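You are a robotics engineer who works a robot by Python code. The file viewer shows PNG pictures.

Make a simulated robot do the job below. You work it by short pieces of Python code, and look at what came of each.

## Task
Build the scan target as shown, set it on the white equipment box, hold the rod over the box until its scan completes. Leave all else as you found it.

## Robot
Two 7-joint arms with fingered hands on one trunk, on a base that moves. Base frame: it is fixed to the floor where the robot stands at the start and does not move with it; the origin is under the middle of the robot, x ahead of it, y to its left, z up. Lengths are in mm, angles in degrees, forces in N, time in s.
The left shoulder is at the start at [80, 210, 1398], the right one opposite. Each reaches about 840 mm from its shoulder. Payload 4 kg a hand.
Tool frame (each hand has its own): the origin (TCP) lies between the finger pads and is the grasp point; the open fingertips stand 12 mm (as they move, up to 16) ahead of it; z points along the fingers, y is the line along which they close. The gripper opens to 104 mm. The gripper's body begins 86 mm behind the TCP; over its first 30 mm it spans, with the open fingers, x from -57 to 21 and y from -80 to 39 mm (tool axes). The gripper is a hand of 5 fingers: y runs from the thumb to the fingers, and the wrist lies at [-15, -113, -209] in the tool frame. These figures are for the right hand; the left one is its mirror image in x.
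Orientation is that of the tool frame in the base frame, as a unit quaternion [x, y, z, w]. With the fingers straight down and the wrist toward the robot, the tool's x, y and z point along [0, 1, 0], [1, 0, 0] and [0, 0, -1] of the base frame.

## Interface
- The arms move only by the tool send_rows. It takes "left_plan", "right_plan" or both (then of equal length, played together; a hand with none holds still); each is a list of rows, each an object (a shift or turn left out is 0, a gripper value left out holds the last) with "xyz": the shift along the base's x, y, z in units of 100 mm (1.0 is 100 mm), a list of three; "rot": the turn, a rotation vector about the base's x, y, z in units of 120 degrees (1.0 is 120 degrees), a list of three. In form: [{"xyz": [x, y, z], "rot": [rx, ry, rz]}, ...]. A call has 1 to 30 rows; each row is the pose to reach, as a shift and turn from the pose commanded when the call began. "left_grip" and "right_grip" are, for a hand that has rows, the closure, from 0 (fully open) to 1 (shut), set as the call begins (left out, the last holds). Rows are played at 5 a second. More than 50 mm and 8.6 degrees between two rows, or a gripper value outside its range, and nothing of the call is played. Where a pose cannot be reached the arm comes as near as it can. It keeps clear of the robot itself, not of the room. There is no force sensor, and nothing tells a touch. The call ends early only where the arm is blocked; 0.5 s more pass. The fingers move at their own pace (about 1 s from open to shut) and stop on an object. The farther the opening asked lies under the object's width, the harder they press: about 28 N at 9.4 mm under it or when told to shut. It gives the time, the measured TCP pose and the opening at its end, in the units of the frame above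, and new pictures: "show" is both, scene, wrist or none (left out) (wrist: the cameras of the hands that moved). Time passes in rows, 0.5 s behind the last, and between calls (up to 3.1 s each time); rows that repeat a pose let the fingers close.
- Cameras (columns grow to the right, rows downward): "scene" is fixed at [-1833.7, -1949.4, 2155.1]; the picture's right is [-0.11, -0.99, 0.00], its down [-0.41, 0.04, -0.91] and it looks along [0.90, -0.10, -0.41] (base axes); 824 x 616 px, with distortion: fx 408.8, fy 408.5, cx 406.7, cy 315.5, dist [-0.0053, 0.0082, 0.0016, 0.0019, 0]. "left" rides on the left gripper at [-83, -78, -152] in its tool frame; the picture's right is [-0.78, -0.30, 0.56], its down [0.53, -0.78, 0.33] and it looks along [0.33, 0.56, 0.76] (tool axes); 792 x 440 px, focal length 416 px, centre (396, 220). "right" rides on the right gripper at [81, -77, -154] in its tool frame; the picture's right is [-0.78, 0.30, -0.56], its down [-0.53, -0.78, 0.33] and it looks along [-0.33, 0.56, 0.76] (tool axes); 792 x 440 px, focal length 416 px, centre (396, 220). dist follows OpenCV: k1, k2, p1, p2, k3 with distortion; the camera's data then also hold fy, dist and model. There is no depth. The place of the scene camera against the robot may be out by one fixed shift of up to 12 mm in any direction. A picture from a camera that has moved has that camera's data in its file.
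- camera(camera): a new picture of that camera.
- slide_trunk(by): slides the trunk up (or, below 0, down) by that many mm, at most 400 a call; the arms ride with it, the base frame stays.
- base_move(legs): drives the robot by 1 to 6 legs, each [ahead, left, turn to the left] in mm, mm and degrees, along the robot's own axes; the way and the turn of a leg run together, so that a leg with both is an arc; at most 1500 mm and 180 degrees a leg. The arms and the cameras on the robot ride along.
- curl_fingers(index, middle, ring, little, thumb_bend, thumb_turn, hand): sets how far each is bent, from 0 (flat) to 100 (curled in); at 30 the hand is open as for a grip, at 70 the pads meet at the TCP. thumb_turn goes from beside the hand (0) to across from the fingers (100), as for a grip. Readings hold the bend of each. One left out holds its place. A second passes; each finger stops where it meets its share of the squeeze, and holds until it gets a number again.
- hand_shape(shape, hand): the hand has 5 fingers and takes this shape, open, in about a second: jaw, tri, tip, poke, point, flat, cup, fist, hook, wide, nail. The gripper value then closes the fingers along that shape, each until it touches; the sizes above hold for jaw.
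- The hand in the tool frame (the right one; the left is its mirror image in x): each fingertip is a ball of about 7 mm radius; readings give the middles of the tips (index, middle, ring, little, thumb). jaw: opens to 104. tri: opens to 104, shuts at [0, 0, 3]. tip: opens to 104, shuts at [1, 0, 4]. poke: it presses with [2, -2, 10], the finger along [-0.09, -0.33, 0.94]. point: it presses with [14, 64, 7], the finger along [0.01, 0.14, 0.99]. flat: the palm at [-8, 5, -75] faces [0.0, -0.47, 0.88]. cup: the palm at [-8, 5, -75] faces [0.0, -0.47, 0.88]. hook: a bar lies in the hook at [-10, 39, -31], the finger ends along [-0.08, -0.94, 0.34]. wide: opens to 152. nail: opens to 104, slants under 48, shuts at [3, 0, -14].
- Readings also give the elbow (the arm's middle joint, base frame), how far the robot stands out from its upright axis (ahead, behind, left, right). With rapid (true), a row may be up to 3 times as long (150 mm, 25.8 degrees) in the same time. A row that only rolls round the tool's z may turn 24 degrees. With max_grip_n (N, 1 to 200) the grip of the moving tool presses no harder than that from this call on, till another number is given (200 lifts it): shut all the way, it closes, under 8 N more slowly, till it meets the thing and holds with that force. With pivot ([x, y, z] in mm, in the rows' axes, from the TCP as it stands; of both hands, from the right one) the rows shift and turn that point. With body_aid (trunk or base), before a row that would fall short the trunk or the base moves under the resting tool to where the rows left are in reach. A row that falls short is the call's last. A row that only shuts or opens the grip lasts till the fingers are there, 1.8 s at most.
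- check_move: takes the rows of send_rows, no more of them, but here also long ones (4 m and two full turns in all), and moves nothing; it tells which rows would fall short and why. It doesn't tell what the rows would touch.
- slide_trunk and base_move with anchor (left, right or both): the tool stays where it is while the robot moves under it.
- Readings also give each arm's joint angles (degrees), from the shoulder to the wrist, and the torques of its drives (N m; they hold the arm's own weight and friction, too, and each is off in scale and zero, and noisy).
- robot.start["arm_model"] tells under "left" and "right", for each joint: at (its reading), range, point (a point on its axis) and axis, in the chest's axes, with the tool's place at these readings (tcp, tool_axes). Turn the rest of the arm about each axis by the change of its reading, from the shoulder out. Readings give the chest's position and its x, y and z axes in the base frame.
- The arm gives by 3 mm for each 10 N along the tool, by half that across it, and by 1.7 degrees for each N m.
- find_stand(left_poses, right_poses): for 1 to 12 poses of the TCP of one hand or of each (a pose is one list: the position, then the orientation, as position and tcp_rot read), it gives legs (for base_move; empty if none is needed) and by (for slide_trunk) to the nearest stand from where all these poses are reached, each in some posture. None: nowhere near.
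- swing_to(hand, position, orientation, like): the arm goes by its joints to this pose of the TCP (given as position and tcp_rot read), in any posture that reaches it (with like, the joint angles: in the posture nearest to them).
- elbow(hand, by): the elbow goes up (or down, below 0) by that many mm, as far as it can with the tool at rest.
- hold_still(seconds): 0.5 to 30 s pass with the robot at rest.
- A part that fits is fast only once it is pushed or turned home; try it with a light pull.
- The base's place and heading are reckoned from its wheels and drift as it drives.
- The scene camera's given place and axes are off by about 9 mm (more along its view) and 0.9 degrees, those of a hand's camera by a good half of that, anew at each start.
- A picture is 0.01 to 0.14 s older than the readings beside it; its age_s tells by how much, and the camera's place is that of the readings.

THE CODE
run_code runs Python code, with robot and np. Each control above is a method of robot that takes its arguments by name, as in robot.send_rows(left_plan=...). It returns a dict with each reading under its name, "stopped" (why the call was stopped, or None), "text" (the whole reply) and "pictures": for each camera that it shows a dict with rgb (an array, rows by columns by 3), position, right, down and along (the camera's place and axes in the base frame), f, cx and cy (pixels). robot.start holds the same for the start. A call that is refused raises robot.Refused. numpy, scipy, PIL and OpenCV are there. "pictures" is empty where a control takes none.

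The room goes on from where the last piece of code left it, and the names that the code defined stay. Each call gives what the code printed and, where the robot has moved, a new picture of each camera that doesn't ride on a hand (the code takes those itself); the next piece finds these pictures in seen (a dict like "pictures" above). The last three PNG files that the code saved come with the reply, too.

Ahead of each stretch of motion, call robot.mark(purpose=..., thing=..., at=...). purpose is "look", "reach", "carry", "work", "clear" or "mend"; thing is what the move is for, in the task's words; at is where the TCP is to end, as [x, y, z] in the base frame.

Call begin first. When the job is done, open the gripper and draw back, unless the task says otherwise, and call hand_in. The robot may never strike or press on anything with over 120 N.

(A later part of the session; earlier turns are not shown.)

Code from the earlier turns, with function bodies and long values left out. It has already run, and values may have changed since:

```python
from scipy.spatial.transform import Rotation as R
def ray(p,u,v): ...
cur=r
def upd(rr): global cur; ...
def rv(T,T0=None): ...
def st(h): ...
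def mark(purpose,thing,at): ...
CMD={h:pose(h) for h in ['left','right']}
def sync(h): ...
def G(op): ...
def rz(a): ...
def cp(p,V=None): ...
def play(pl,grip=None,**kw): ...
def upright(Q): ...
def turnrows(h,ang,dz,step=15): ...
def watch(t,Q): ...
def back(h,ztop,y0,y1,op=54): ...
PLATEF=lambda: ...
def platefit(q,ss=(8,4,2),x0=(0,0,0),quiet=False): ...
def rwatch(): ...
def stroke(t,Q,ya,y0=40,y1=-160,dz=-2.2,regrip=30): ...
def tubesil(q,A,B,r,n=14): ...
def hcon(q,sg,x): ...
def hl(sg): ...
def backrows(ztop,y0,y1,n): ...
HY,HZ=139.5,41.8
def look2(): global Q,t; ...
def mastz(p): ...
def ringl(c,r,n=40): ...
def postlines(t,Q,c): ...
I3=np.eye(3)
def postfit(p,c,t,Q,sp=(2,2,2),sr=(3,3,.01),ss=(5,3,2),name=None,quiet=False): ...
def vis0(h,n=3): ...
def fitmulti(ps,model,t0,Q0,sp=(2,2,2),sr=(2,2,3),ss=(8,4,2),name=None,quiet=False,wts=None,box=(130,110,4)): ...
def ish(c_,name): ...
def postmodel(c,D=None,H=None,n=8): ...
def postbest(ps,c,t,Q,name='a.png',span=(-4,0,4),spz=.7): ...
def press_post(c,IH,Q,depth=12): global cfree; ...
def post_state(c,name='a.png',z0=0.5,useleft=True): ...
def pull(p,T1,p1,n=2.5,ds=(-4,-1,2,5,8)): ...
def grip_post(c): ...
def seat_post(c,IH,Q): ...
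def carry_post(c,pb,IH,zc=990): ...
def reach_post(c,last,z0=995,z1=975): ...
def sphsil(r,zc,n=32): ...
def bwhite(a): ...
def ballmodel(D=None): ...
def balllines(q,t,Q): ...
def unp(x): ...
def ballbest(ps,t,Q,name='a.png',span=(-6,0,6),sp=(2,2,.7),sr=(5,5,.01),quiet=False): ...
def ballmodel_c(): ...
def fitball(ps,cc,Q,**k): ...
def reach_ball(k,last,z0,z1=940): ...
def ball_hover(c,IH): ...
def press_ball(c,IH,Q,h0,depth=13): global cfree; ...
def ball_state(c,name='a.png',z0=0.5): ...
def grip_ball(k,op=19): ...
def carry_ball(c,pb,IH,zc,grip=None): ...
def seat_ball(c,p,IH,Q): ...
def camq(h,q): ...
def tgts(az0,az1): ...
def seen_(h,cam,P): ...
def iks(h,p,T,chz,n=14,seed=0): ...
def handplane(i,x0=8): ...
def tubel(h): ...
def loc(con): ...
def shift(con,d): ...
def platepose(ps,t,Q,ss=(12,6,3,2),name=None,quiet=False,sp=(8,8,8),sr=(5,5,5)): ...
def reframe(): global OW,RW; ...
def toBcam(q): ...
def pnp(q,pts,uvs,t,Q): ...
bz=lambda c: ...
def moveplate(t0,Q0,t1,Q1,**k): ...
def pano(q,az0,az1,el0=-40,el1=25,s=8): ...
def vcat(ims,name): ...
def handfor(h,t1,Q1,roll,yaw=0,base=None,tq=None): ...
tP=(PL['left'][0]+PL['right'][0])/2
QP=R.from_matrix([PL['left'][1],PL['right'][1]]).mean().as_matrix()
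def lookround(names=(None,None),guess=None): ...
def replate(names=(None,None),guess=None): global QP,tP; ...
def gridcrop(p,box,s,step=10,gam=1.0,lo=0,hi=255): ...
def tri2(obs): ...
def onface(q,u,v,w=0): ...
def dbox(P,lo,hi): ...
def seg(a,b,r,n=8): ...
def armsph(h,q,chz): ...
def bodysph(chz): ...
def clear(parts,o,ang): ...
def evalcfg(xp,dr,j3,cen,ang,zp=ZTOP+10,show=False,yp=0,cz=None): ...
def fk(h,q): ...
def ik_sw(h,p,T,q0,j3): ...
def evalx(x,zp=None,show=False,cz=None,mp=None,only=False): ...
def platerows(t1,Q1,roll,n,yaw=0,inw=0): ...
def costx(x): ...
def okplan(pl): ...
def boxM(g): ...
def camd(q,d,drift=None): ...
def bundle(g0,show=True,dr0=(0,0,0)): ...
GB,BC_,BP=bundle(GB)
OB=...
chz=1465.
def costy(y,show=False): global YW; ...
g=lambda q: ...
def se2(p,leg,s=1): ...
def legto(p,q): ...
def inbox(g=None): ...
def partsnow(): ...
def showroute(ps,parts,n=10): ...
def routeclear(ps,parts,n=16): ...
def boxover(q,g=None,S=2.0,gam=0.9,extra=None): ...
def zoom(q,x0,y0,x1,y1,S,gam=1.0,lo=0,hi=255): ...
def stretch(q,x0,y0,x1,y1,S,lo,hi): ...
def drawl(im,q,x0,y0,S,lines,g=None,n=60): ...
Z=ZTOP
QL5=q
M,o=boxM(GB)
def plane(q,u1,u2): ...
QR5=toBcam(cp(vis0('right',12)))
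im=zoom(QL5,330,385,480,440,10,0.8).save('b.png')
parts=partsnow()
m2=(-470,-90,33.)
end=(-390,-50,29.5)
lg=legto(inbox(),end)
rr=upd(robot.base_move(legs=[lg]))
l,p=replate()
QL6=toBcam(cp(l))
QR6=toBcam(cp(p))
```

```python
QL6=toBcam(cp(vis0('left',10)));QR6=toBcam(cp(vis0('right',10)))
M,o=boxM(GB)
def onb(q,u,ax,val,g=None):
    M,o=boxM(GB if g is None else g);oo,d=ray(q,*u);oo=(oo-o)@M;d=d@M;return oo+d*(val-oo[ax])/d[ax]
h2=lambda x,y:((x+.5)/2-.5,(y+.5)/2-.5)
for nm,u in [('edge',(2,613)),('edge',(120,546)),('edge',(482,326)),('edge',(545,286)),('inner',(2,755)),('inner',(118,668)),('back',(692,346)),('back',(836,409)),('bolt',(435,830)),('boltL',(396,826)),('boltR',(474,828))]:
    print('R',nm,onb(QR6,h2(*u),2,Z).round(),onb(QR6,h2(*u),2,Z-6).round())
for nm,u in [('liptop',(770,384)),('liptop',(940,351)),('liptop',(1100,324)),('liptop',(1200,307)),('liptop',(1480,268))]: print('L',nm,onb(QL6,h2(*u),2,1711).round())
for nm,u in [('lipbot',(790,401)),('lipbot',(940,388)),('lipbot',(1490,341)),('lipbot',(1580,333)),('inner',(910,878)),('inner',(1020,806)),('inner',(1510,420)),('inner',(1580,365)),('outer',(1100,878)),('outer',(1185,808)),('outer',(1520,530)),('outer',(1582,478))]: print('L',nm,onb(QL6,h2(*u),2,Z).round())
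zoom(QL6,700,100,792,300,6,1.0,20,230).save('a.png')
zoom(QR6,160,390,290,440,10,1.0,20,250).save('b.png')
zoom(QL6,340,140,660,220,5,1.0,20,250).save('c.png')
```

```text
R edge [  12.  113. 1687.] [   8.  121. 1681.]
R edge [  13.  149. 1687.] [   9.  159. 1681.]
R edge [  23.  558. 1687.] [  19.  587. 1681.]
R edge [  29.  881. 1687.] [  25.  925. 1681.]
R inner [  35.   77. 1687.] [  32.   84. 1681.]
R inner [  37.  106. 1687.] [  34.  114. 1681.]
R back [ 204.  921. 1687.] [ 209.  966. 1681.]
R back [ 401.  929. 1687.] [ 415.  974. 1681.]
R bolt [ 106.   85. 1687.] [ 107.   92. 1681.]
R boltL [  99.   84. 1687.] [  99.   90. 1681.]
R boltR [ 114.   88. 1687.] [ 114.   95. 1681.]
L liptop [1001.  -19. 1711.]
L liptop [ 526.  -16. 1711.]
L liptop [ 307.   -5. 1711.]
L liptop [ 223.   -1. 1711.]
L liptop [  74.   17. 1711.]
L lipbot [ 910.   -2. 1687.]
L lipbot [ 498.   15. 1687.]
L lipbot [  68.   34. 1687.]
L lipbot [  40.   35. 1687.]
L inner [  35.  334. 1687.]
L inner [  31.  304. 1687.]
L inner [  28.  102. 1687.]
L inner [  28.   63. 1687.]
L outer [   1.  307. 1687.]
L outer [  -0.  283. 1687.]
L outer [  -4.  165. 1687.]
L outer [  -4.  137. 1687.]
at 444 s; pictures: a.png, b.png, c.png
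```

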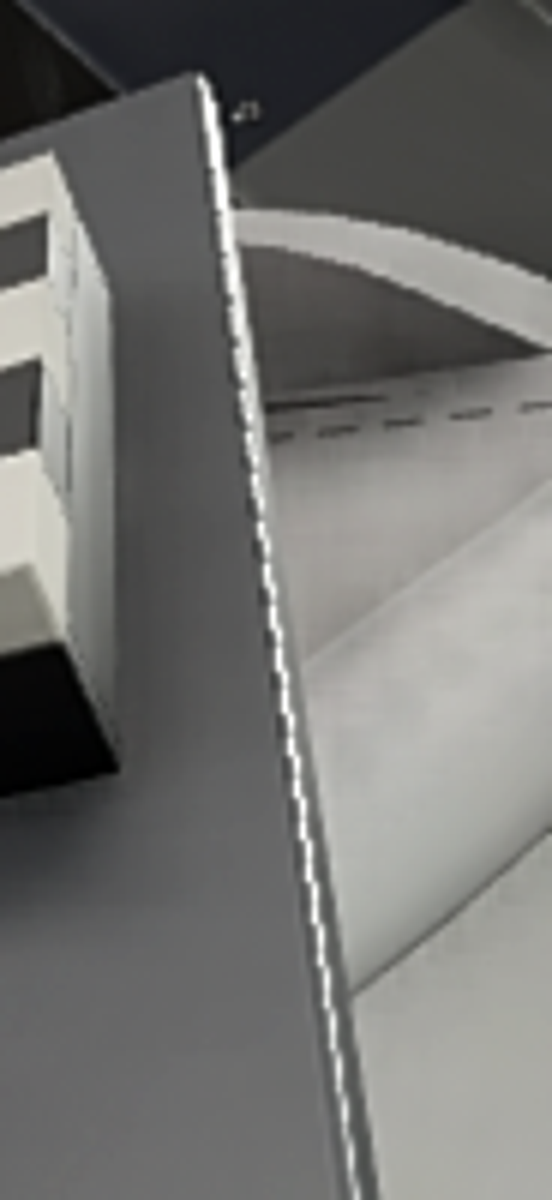

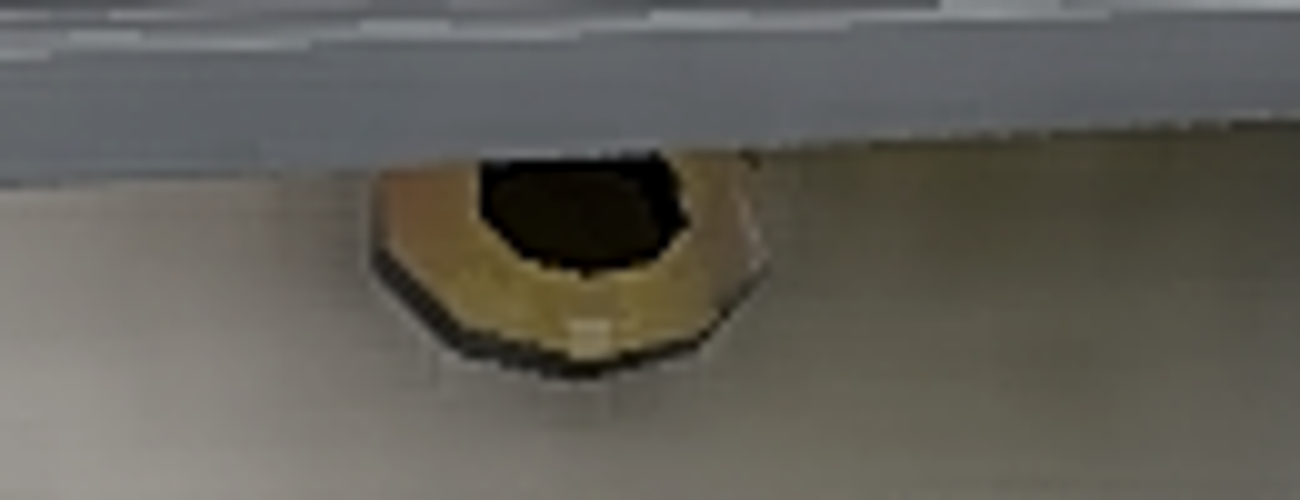

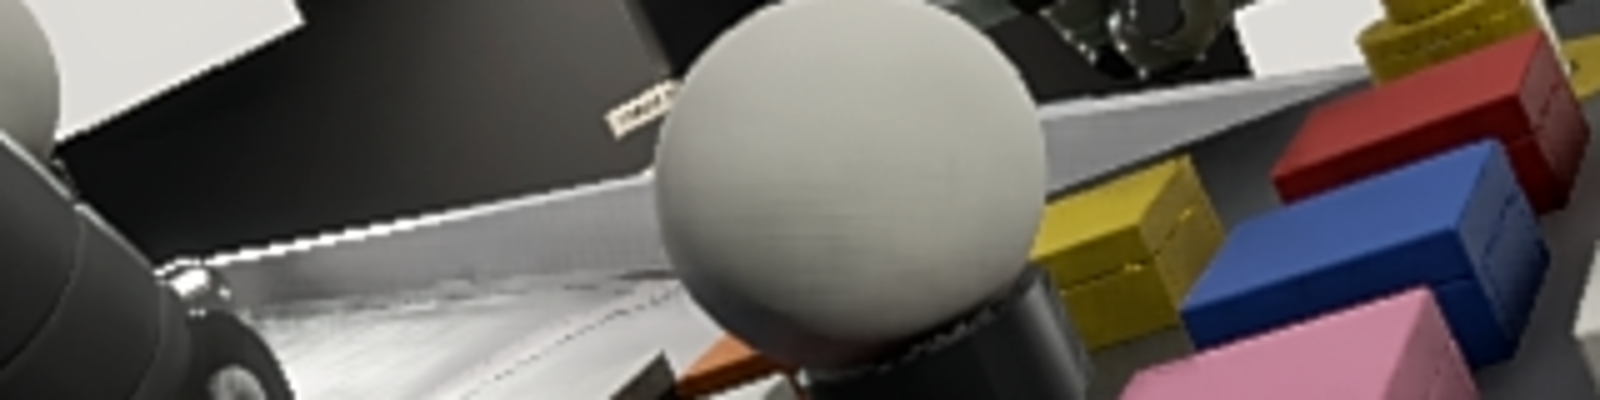

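```python
GB0=GB.copy();M,o=boxM(GB0);c=o+M@[9,10,0];GB=GB0.copy();GB[:3]=[c[0],c[1],8.3];GB[3]=1683.5;ZTOP=Z=1683.5
OB['box'][1][2]=ZTOP;OB['lip']=([33,-2,ZTOP],[1110,16,1709.])
print(inbox())
def armsat(pl,j3=None):
    parts={};qs={}
    for h in pl:
        q0=np.array(cur[h+'_joint angles']);q,e,m=ik_sw(h,pl[h][0]-[0,0,chz],pl[h][1],q0,q0[2] if j3 is None else j3);qs[h]=(q.round().astype(int).tolist(),round(e,1),round(m))
        parts.update({h[0]+k:v for k,v in armsph(h,q,chz).items()})
    parts.update(bodysph(chz));return parts,qs
Q1=rz(rv(QP,I3)[2]);t1=np.r_[(tP+QP@[0,0,HZ])[:2],ZTOP+10-1]
pl=platerows(t1,Q1,0,1);lowp,qs=armsat({h:pl[h][-1] for h in pl});print(qs)
lowp['plate']=[(*(t1+Q1@[x,y,-4]),0) for x in np.linspace(-105,105,15) for y in np.linspace(-150,150,21)]
parts=partsnow()
for ang in (26,29,32,35,38):
  for mp in ((22,32),(30,36)):
    cs=np.array([t1+Q1@[sx*105,sy*150,0] for sx in (-1,1) for sy in (-1,1)])@rz(ang).T
    ob=np.array([mp[0]-cs[:,0].min(),mp[1]-cs[:,1].min()])
    c=clear(lowp,ob,ang);c.pop('plate/box');c2=clear(parts,ob,ang)
    print(ang,mp,ob.round(),[(k,round(v)) for k,v in sorted(c.items(),key=lambda a:a[1])[:9]],[(k,round(v)) for k,v in sorted(c2.items(),key=lambda a:a[1])[2:4]])
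```

```text
[-402.7  -75.3   30. ]
{'left': ([13, 101, 11, 50, 72, -96, -22], np.float64(0.0), 16), 'right': ([13, 101, 10, 51, 71, -96, -21], np.float64(0.0), 16)}
26 (22, 32) [-316.  -30.] [('rhand/lip', 14), ('lfore/box', 15), ('plate/lip', 16), ('rhand/box', 19), ('lhand/box', 19), ('lwrist/box', 36), ('lelbow/box', 39), ('relbow/box', 41), ('rwrist/lip', 44)] [('lfore/box', 36), ('rhand/lip', 43)]
26 (30, 36) [-308.  -26.] [('lfore/box', 7), ('rhand/lip', 17), ('rhand/box', 19), ('lhand/box', 19), ('plate/lip', 20), ('lelbow/box', 31), ('lwrist/box', 34), ('relbow/box', 37), ('rfore/k1', 40)] [('lfore/box', 28), ('lelbow/box', 40)]
29 (22, 32) [-299.  -54.] [('plate/lip', 16), ('rhand/lip', 18), ('rhand/box', 19), ('lhand/box', 19), ('lfore/box', 23), ('rfore/k1', 33), ('lwrist/box', 39), ('rwrist/lip', 40), ('relbow/box', 42)] [('lfore/box', 43), ('rhand/lip', 44)]
29 (30, 36) [-291.  -50.] [('lfore/box', 15), ('rhand/box', 19), ('lhand/box', 19), ('plate/lip', 20), ('rhand/lip', 21), ('rfore/k1', 25), ('lelbow/box', 34), ('lwrist/box', 36), ('rwrist/lip', 38)] [('lfore/box', 35), ('lelbow/box', 42)]
32 (22, 32) [-280.  -78.] [('plate/lip', 16), ('rhand/box', 19), ('lhand/box', 19), ('rfore/k1', 20), ('rhand/lip', 22), ('lfore/box', 31), ('rwrist/lip', 36), ('lwrist/box', 41), ('relbow/box', 43)] [('rfore/k1', 40), ('rhand/lip', 46)]
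32 (30, 36) [-272.  -74.] [('rfore/k1', 14), ('rhand/box', 19), ('lhand/box', 19), ('plate/lip', 20), ('lfore/box', 23), ('rhand/lip', 25), ('rwrist/lip', 34), ('lelbow/box', 36), ('relbow/box', 39)] [('rfore/k1', 32), ('relbow/k1', 41)]
35 (22, 32) [-260. -102.] [('rfore/k1', 13), ('plate/lip', 16), ('rhand/box', 19), ('lhand/box', 19), ('rhand/lip', 25), ('rwrist/lip', 33), ('lfore/box', 39), ('lwrist/box', 42), ('relbow/k1', 42)] [('plate/box', 28), ('relbow/k1', 32)]
35 (30, 36) [-252.  -98.] [('rfore/k1', 9), ('rhand/box', 19), ('lhand/box', 19), ('plate/lip', 20), ('rhand/lip', 25), ('lfore/box', 31), ('rwrist/lip', 31), ('relbow/k1', 35), ('lelbow/box', 38)] [('plate/lip', 24), ('plate/box', 28)]
38 (22, 32) [-240. -126.] [('rfore/k1', 9), ('plate/lip', 16), ('rhand/box', 19), ('lhand/box', 19), ('rhand/lip', 25), ('relbow/k1', 29), ('rwrist/lip', 30), ('relbow/k1b', 41), ('lwrist/box', 42)] [('plate/lip', 21), ('plate/box', 28)]
38 (30, 36) [-232. -122.] [('rfore/k1', 5), ('rhand/box', 19), ('lhand/box', 19), ('plate/lip', 20), ('relbow/k1', 24), ('rhand/lip', 25), ('rwrist/lip', 28), ('relbow/k1b', 35), ('lfore/box', 38)] [('plate/lip', 24), ('plate/box', 28)]
at 444 s; pictures: none, as the robot has not moved
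```

```python
def trial(roll,dx,yaw=0,mp=(28,36),angs=(27,29,31,33)):
    t2=t1+[dx,0,0];pl=platerows(t2,Q1,roll,1,yaw);lp,qs=armsat({h:pl[h][-1] for h in pl});best=None
    for ang in angs:
        cs=np.array([t2+Q1@[sx*105,sy*150,0] for sx in (-1,1) for sy in (-1,1)])@rz(ang).T
        ob=np.array([mp[0]-cs[:,0].min(),mp[1]-cs[:,1].min()]);c=clear(lp,ob,ang);c={k:v for k,v in c.items() if 'hand' not in k}
        if best is None or min(c.values())>best[0]: best=(min(c.values()),ang,ob,clear(lp,ob,ang))
    T=pl['left'][-1][1];print('roll',roll,'dx',dx,'yaw',yaw,'pitch %.0f'%np.degrees(np.arcsin(-T[2,2])),qs['left'],qs['right'][1:],'ang',best[1],best[2].round(),[(k,round(v)) for k,v in sorted(best[3].items(),key=lambda a:a[1])[:7]])
for roll in (-12,-8,0,8,12):
    for dx in (0,20,40): trial(roll,dx)
```

```text
roll -12 dx 0 yaw 0 pitch 51 ([12, 109, 11, 40, 64, -103, -29], np.float64(0.1), 8) (np.float64(0.1), 7) ang 31 [-280.  -66.] [('rhand/box', 18), ('lhand/box', 18), ('rhand/lip', 28), ('lfore/box', 30), ('rfore/k1', 31), ('relbow/box', 36), ('lelbow/box', 42)]
roll -12 dx 20 yaw 0 pitch 51 ([12, 112, 11, 33, 63, -100, -33], np.float64(0.0), 5) (np.float64(0.0), 5) ang 31 [-297.  -77.] [('rhand/box', 18), ('lhand/box', 18), ('rhand/lip', 28), ('lfore/box', 40), ('relbow/box', 48), ('rfore/k1', 49), ('rwrist/lip', 56)]
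roll -12 dx 40 yaw 0 pitch 51 ([13, 115, 11, 23, 62, -97, -39], np.float64(0.0), 2) (np.float64(0.0), 2) ang 33 [-301. -104.] [('rhand/box', 18), ('lhand/box', 18), ('rhand/lip', 31), ('rwrist/lip', 55), ('lfore/box', 55), ('rfore/k1', 60), ('relbow/box', 64)]
roll -8 dx 0 yaw 0 pitch 47 ([13, 106, 11, 44, 67, -101, -27], np.float64(0.0), 11) (np.float64(0.0), 10) ang 31 [-280.  -66.] [('rhand/box', 18), ('lhand/box', 19), ('rhand/lip', 27), ('rfore/k1', 27), ('lfore/box', 30), ('relbow/box', 37), ('lelbow/box', 40)]
roll -8 dx 20 yaw 0 pitch 47 ([13, 109, 11, 37, 66, -98, -31], np.float64(0.0), 8) (np.float64(0.0), 8) ang 31 [-297.  -77.] [('rhand/box', 18), ('lhand/box', 19), ('rhand/lip', 27), ('lfore/box', 37), ('rfore/k1', 43), ('relbow/box', 48), ('rwrist/lip', 49)]
roll -8 dx 40 yaw 0 pitch 47 ([13, 112, 11, 28, 65, -96, -36], np.float64(0.0), 5) (np.float64(0.0), 5) ang 33 [-301. -104.] [('rhand/box', 18), ('lhand/box', 19), ('rhand/lip', 29), ('rwrist/lip', 47), ('lfore/box', 49), ('rfore/k1', 52), ('lwrist/box', 61)]
roll 0 dx 0 yaw 0 pitch 40 ([13, 101, 11, 50, 72, -96, -22], np.float64(0.0), 16) (np.float64(0.0), 16) ang 31 [-280.  -66.] [('rfore/k1', 18), ('rhand/box', 19), ('lhand/box', 19), ('lfore/box', 22), ('rhand/lip', 24), ('rwrist/lip', 35), ('lelbow/box', 38)]
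roll 0 dx 20 yaw 0 pitch 40 ([13, 103, 11, 44, 72, -94, -27], np.float64(0.0), 14) (np.float64(0.0), 14) ang 31 [-297.  -77.] [('rhand/box', 19), ('lhand/box', 19), ('rhand/lip', 24), ('lfore/box', 28), ('rfore/k1', 29), ('rwrist/lip', 35), ('lwrist/box', 39)]
roll 0 dx 40 yaw 0 pitch 40 ([13, 105, 11, 36, 71, -92, -31], np.float64(0.0), 12) (np.float64(0.0), 11) ang 31 [-315.  -87.] [('rhand/box', 19), ('lhand/box', 19), ('rhand/lip', 24), ('lfore/box', 34), ('rwrist/lip', 35), ('lwrist/box', 38), ('rfore/k1', 42)]
roll 8 dx 0 yaw 0 pitch 32 ([13, 95, 11, 56, 77, -90, -19], np.float64(0.0), 22) (np.float64(0.0), 21) ang 31 [-280.  -66.] [('rhand/lip', 12), ('lwrist/box', 15), ('rfore/k1', 16), ('lfore/box', 17), ('rhand/box', 20), ('lhand/box', 20), ('rwrist/lip', 23)]
roll 8 dx 20 yaw 0 pitch 32 ([13, 97, 11, 50, 77, -89, -23], np.float64(0.0), 20) (np.float64(0.0), 19) ang 33 [-284.  -93.] [('rhand/lip', 11), ('rfore/k1', 18), ('lwrist/box', 19), ('rwrist/lip', 19), ('rhand/box', 20), ('lhand/box', 20), ('lfore/box', 25)]
roll 8 dx 40 yaw 0 pitch 32 ([13, 99, 11, 43, 76, -87, -27], np.float64(0.0), 18) (np.float64(0.0), 17) ang 33 [-301. -104.] [('rhand/lip', 11), ('lwrist/box', 18), ('rwrist/lip', 19), ('rhand/box', 20), ('lhand/box', 20), ('rfore/k1', 27), ('lfore/box', 28)]
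roll 12 dx 0 yaw 0 pitch 28 ([13, 92, 11, 59, 79, -87, -17], np.float64(0.0), 25) (np.float64(0.0), 24) ang 33 [-268.  -83.] [('rhand/lip', 4), ('lwrist/box', 9), ('rfore/k1', 10), ('rwrist/lip', 13), ('lhand/box', 18), ('lfore/box', 20), ('rhand/box', 20)]
roll 12 dx 20 yaw 0 pitch 28 ([13, 94, 11, 53, 79, -86, -21], np.float64(0.0), 23) (np.float64(0.0), 22) ang 33 [-284.  -93.] [('rhand/lip', 4), ('lwrist/box', 9), ('rwrist/lip', 13), ('rfore/k1', 16), ('lhand/box', 18), ('rhand/box', 20), ('lfore/box', 22)]
roll 12 dx 40 yaw 0 pitch 28 ([12, 96, 11, 46, 79, -85, -26], np.float64(0.0), 21) (np.float64(0.0), 20) ang 33 [-301. -104.] [('rhand/lip', 4), ('lwrist/box', 8), ('rwrist/lip', 13), ('lhand/box', 18), ('rhand/box', 20), ('rfore/k1', 22), ('lfore/box', 25)]
at 444 s; pictures: none, as the robot has not moved
```

```python
trial(-4,25,mp=(30,38),angs=(30,31,32))
t2=t1+[25,0,0];ang=31
cs=np.array([t2+Q1@[sx*105,sy*150,0] for sx in (-1,1) for sy in (-1,1)])@rz(ang).T
ob=np.array([30-cs[:,0].min(),38-cs[:,1].min()]);end=(*ob,ang);print(end)
print(routeclear([inbox(),end],partsnow(),20))
lg=legto(inbox(),end);print(lg)
M,o=boxM(GB);robot.mark(purpose='carry',thing='scan target',at=[round(float(v),1) for v in (o+M@(np.r_[ob,0]+rz(ang)@(t2+[0,-126,29])))])
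rr=upd(robot.base_move(legs=[lg]));print(rr['text'].split('\n')[0]);reframe();print(inbox())
l,p=replate()
QL7=toBcam(cp(l));QR7=toBcam(cp(p))
boxover(QL7,gam=1.1).save('a.png');boxover(QR7,gam=1.1).save('b.png')
print((QL7['position']-o)@M,(QR7['position']-o)@M, cur['left_joint torques'],cur['right_joint torques'])
```

```text
roll -4 dx 25 yaw 0 pitch 43 ([13, 106, 11, 38, 69, -96, -30], np.float64(0.0), 11) (np.float64(0.0), 10) ang 32 [-293.  -86.] [('rhand/box', 18), ('lhand/box', 19), ('rhand/lip', 28), ('rfore/k1', 32), ('lfore/box', 34), ('rwrist/lip', 40), ('relbow/box', 50)]
(np.float64(-299.75184290455496), np.float64(-77.28477324530861), 31)
([('plate/lip', 15), ('plate/box', 28), ('rhand/lip', 42), ('rhand/box', 57), ('relbow/box', 57), ('lhand/box', 58), ('rfore/k1', 59)], 162)
[87.68361564306062, -53.95220216156852, 1.0000000000000036]
clock: 445.7
[-297.5  -75.7   30.9]
left score 220 plate [ 555.1   -2.3 1726.8] [0.4 4.5 0.3] tube in hand [ -1.   -0.5 -21. ]
right score 253 plate [ 557.8   -5.2 1726.8] [0.4 4.4 0. ] tube in hand [ -2.7   0.2 -19.2]
0.0 0.0 [13.7, 108.2, 10.7, 43.6, 71.7, -96.9, -18.5] [14.6, 108.3, 9.6, 44.9, 71.4, -97.5, -17.1]
[ -45.7  360.6 1817.7] [ 201.9  -65.8 1815. ] [0.56, 23.26, 1.89, 3.53, 1.01, 3.84, 0.07] [1.21, 17.71, 2.98, 3.97, 1.57, 2.53, 0.44]
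at 446 s; pictures: scene, a.png, b.png
```

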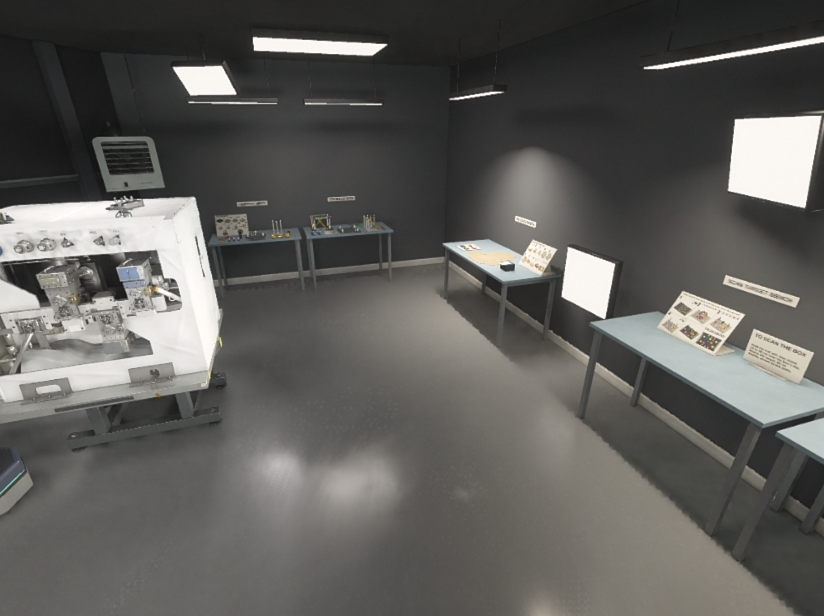

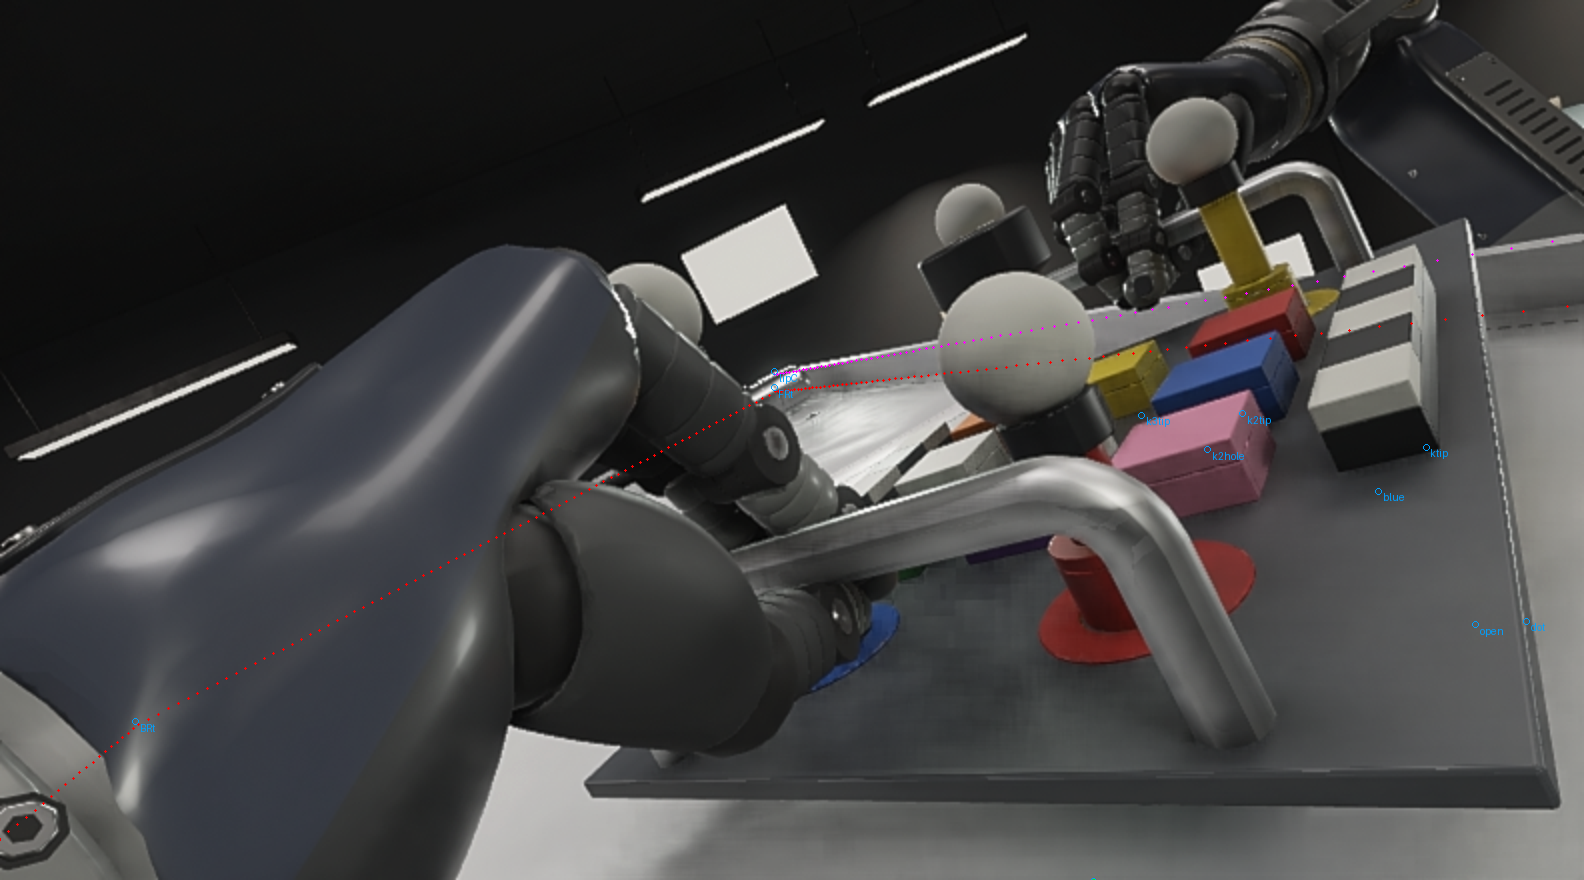

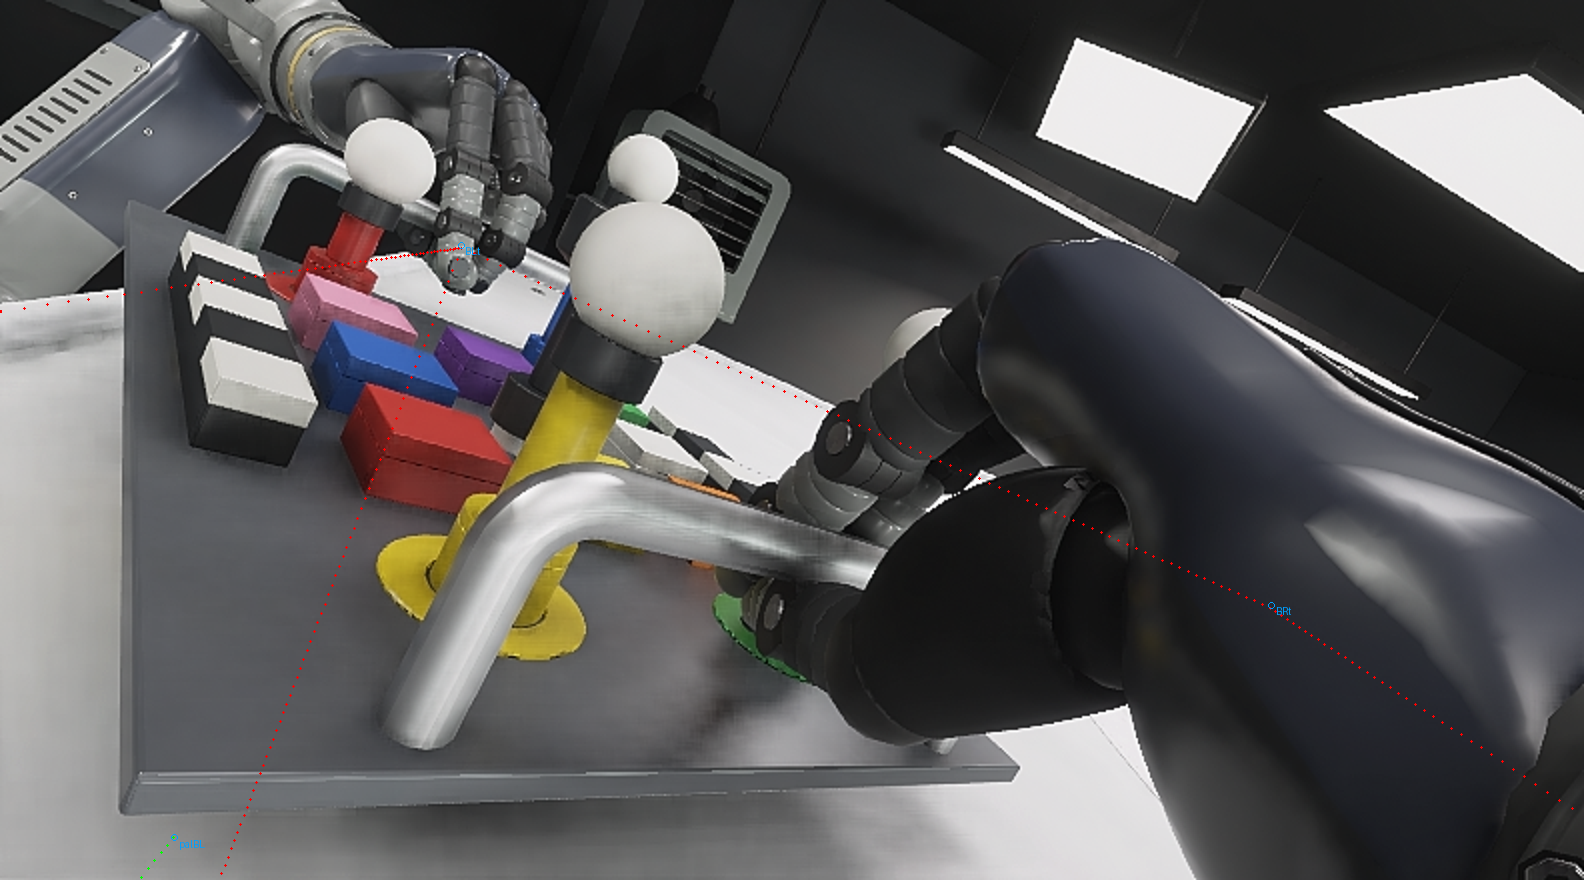

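```python
pb=inbox();Q1=rz(0.1);t2=np.array([577.,-2.,ZTOP+10+0.5])
print([(np.r_[pb[:2],0]+rz(pb[2])@(t2+Q1@[sx*105,sy*150,0]))[:2].round().tolist() for sx in (-1,1) for sy in (-1,1)])
sync('left');sync('right')
pl=platerows(t2,Q1,-4,10)
for k in (2,5,9):
    lp,qs=armsat({h:pl[h][k] for h in pl});c=clear(lp,pb[:2],pb[2]);print(qs,[(k,round(v)) for k,v in sorted(c.items(),key=lambda a:a[1])[:7]])
okplan(pl)
assert min(c.values())>14
mark('carry','scan target',pl['right'][-1][0])
rr=play(pl)
l,p=replate(('a.png','b.png'),guess=(t2,Q1))
print(cur['left_joint torques'],cur['right_joint torques']);st('left');st('right');print(CMD['left'][0],CMD['right'][0])
```

```text
[[186.0, 36.0], [31.0, 293.0], [366.0, 144.0], [211.0, 402.0]]
{'left': ([13, 109, 11, 38, 70, -95, -24], np.float64(0.0), 8), 'right': ([15, 109, 10, 39, 70, -96, -23], np.float64(0.0), 8)} [('rhand/lip', 35), ('lfore/box', 42), ('rhand/box', 42), ('lhand/box', 44), ('rfore/k1', 49), ('relbow/box', 56), ('lelbow/box', 61)]
{'left': ([13, 107, 11, 39, 70, -96, -27], np.float64(0.0), 10), 'right': ([14, 107, 10, 40, 69, -96, -26], np.float64(0.0), 10)} [('rhand/lip', 28), ('rhand/box', 30), ('lhand/box', 31), ('lfore/box', 35), ('rfore/k1', 42), ('rwrist/lip', 52), ('relbow/box', 53)]
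{'left': ([13, 106, 11, 39, 69, -96, -30], np.float64(0.0), 11), 'right': ([14, 106, 10, 40, 68, -97, -29], np.float64(0.0), 11)} [('rhand/box', 18), ('lhand/box', 19), ('rhand/lip', 23), ('lfore/box', 27), ('rfore/k1', 35), ('rwrist/lip', 42), ('lwrist/box', 49)]
left score 223 plate [ 567.5    2.8 1700.7] [0.  0.  0.2] tube in hand [ -0.9  -0.5 -21.2]
right score 240 plate [ 569.4    0.4 1699.4] [0.3 0.  0.3] tube in hand [ -3.3   0.1 -18.8]
0.0 0.0 [13.5, 104.9, 9.6, 44.4, 71.4, -97.1, -26.4] [14.1, 105.1, 7.8, 46.4, 70.5, -97.3, -24.5]
[0.94, 21.81, 1.14, 2.71, 0.47, 3.22, -0.11] [1.59, 17.48, 2.99, 3.51, 1.22, 2.32, 0.29]
left tcp [ 574.   127.4 1727.6] rot [-31.2 -37.8 -59.8] open 0.0 q [13.5, 104.9, 9.6, 44.4, 71.4, -97.1, -26.4] t 448.0
right tcp [ 573.4 -124.3 1727.5] rot [ 29.2 -36.9  58.3] open 0.0 q [14.1, 105.1, 7.8, 46.4, 70.5, -97.3, -24.5] t 448.0
[ 582.2  123.5 1722.3] [ 580.  -129.7 1721.8]
at 448 s; pictures: scene, a.png, b.png
```

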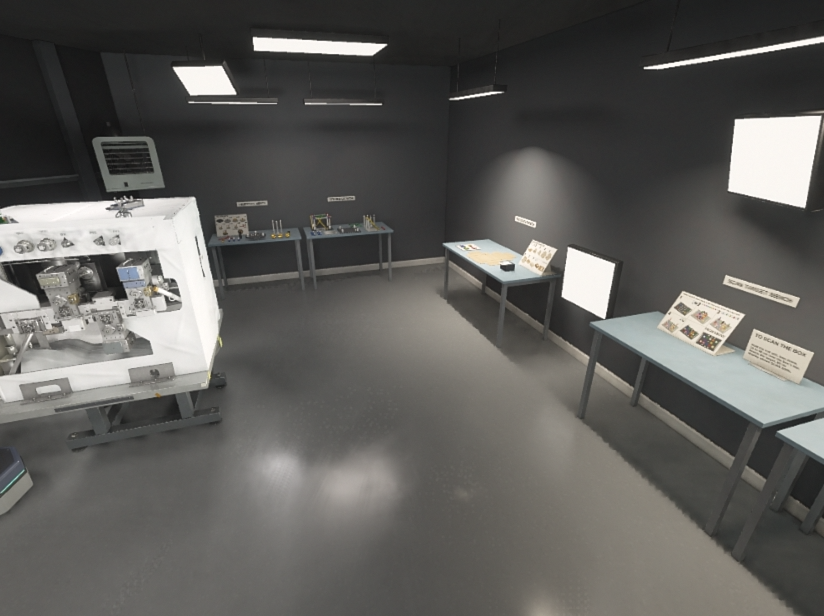

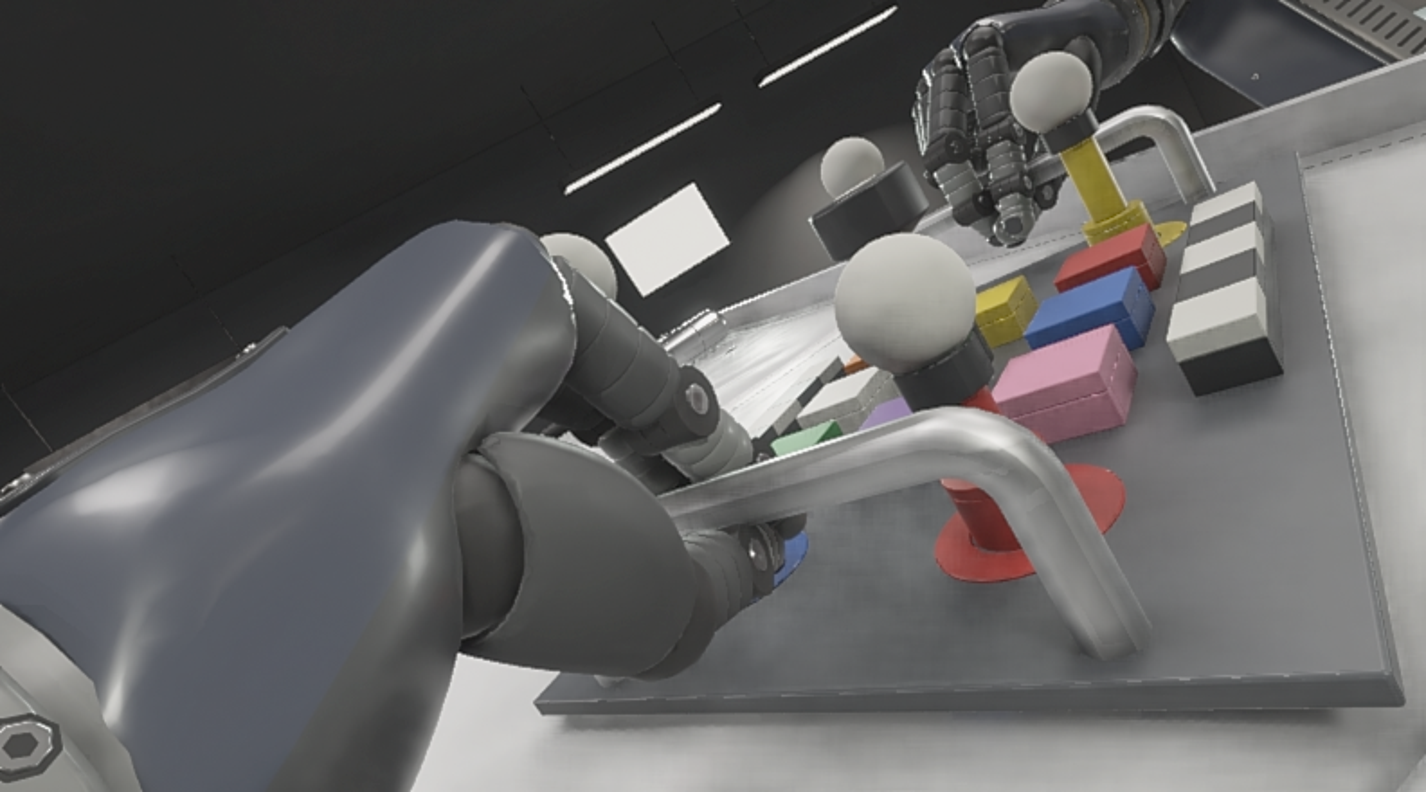

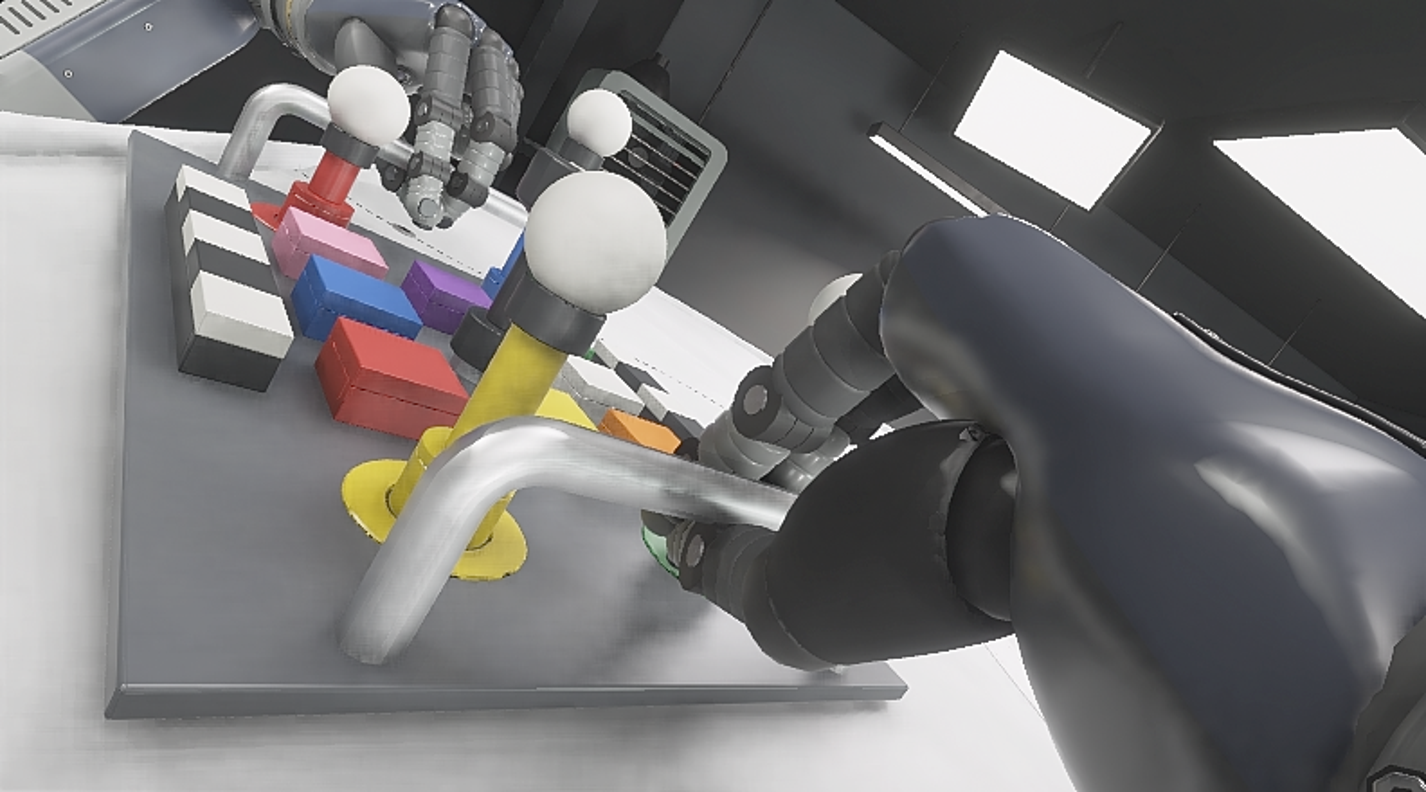

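```python
pl={h:[(CMD[h][0]+[0,0,-dz],CMD[h][1]) for dz in (3,6,8,9)] for h in ('left','right')}
okplan(pl);mark('carry','scan target',pl['right'][-1][0])
rr=play(pl)
l,p=replate(('a.png','b.png'))
print(cur['left_joint torques'],cur['right_joint torques']);st('left');st('right');print(CMD['left'][0],CMD['right'][0])
```

```text
left score 220 plate [ 568.1    1.9 1701. ] [0.  0.1 0.2] tube in hand [  0.4   2.6 -25.1]
right score 97 plate [ 563.2   -3.5 1696.2] [-0.   4.1 -0.6] tube in hand [ -2.6  -2.4 -24.9]
0.0 0.0 [13.3, 103.4, 9.5, 46.5, 71.2, -96.9, -26.0] [13.8, 103.7, 7.7, 48.4, 70.4, -97.2, -24.0]
[1.57, 16.32, 0.51, 2.14, -0.06, 0.32, -0.22] [3.53, 13.05, 0.97, 1.78, -0.02, 0.18, 0.03]
left tcp [ 573.7  125.7 1723.4] rot [-31.1 -37.9 -59.6] open 0.0 q [13.3, 103.4, 9.5, 46.5, 71.2, -96.9, -26.0] t 449.2
right tcp [ 570.9 -123.3 1722.1] rot [ 29.  -37.1  58.2] open 0.0 q [13.8, 103.7, 7.7, 48.4, 70.4, -97.2, -24.0] t 449.2
[ 582.2  123.5 1713.3] [ 580.  -129.7 1712.8]
at 449 s; pictures: scene, a.png, b.png
```

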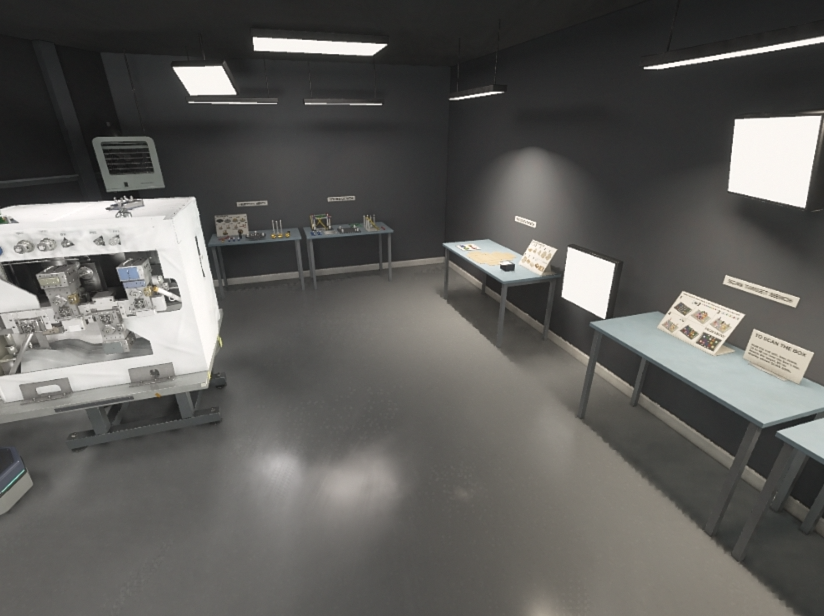

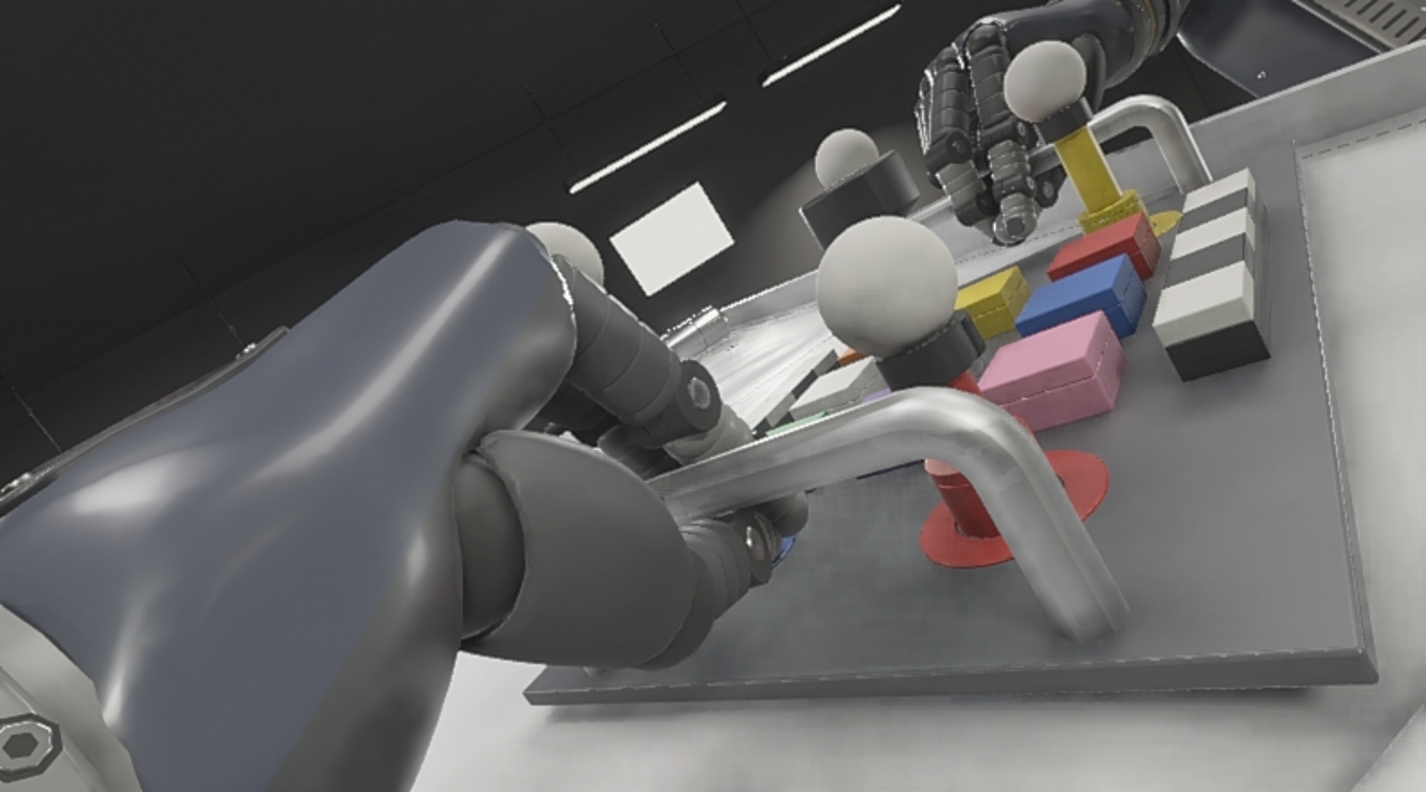

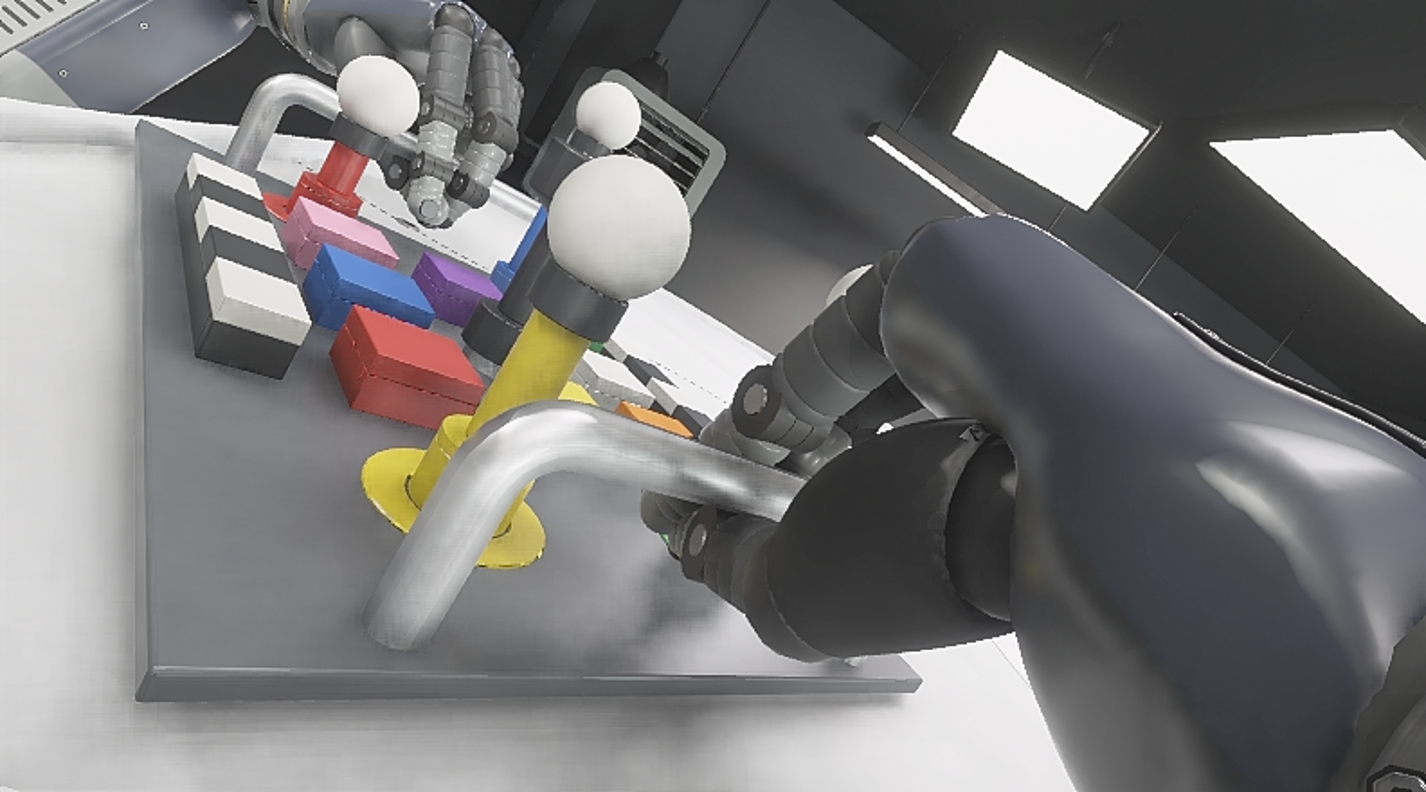

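```python
tP=np.array([568.3,1.5,1700.7]);QP=rz(0.2);ZC=1690.7
sync('left');sync('right');pb=inbox()
TGT=(np.r_[pb[:2],0]+rz(pb[2])@tP,pb[2]+0.2);print('target in box frame',TGT)
def pitchrot(h,T,d):
    ax=np.cross([0,0,1.],T[:,2]);ax/=np.linalg.norm(ax);return R.from_rotvec(-np.radians(d)*ax).as_matrix()@T
K1={};K2={}
for h,s in (('left',1),('right',-1)):
    p0_,T=CMD[h]
    K1[h]=[(p0_+T@[0,2,-2.5],T),(p0_+T@[0,3,-6],T)]
    pa=p0_+T@[0,3,-22];pb_=p0_+T@[0,0,-47];Tb=pitchrot(h,T,6)
    pc=np.array([540.,s*195,1765]);Tc=pitchrot(h,T,12)
    K2[h]=[(p0_+T@[0,3,-9],T),(p0_+T@[0,3,-17],pitchrot(h,T,1)),(p0_+T@[0,2,-30],pitchrot(h,T,3.5)),(pb_,Tb),((pb_+pc)/2,pitchrot(h,T,9.5)),(pc*.9+pb_*.1,pitchrot(h,T,11.5)),(pc,Tc)]
for k in range(7):
    lp,qs=armsat({h:K2[h][k] for h in K2});c=clear(lp,pb[:2],pb[2]);print(K2['left'][k][0].round(),qs['left'][0],qs['right'][0],[(k,round(v)) for k,v in sorted(c.items(),key=lambda a:a[1])[:5]])
okplan({h:K1[h]+K2[h] for h in K1});print(G(16),G(36))
```

```text
target in box frame (array([ 188.9,  217.5, 1700.7]), np.float64(31.1))
[ 573.  130. 1732.] [14, 107, 10, 40, 71, -96, -29] [14, 106, 8, 43, 70, -96, -27] [('rhand/lip', 26), ('rhand/box', 27), ('lhand/box', 28), ('lfore/box', 41), ('rfore/k1', 43)]
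[ 571.  136. 1737.] [15, 107, 10, 40, 72, -96, -29] [15, 107, 8, 42, 72, -96, -26] [('rhand/lip', 26), ('rhand/box', 33), ('lhand/box', 33), ('lfore/box', 46), ('rfore/k1', 47)]
[ 567.  145. 1745.] [17, 107, 10, 40, 75, -95, -28] [17, 106, 8, 43, 74, -95, -26] [('rhand/lip', 27), ('rhand/box', 41), ('lhand/box', 41), ('lfore/box', 53), ('rfore/k1', 53)]
[ 563.  158. 1756.] [19, 107, 10, 40, 78, -94, -28] [19, 106, 8, 43, 77, -94, -26] [('rhand/lip', 33), ('rhand/box', 51), ('lhand/box', 51), ('rfore/k1', 63), ('lfore/box', 63)]
[ 551.  177. 1760.] [21, 104, 10, 44, 83, -93, -26] [22, 104, 8, 45, 82, -93, -25] [('rhand/lip', 34), ('lhand/box', 55), ('rhand/box', 55), ('lwrist/box', 70), ('rfore/k1', 75)]
[ 542.  191. 1764.] [23, 103, 10, 45, 86, -93, -25] [24, 103, 8, 46, 85, -92, -24] [('rhand/lip', 36), ('lhand/box', 59), ('rhand/box', 59), ('lwrist/box', 75), ('relbow/k1', 84)]
[ 540.  195. 1765.] [24, 103, 10, 45, 86, -92, -25] [25, 103, 8, 46, 86, -92, -24] [('rhand/lip', 36), ('lhand/box', 59), ('rhand/box', 60), ('lwrist/box', 76), ('relbow/k1', 86)]
0.8454106280193237 0.6521739130434783
at 449 s; pictures: scene
```

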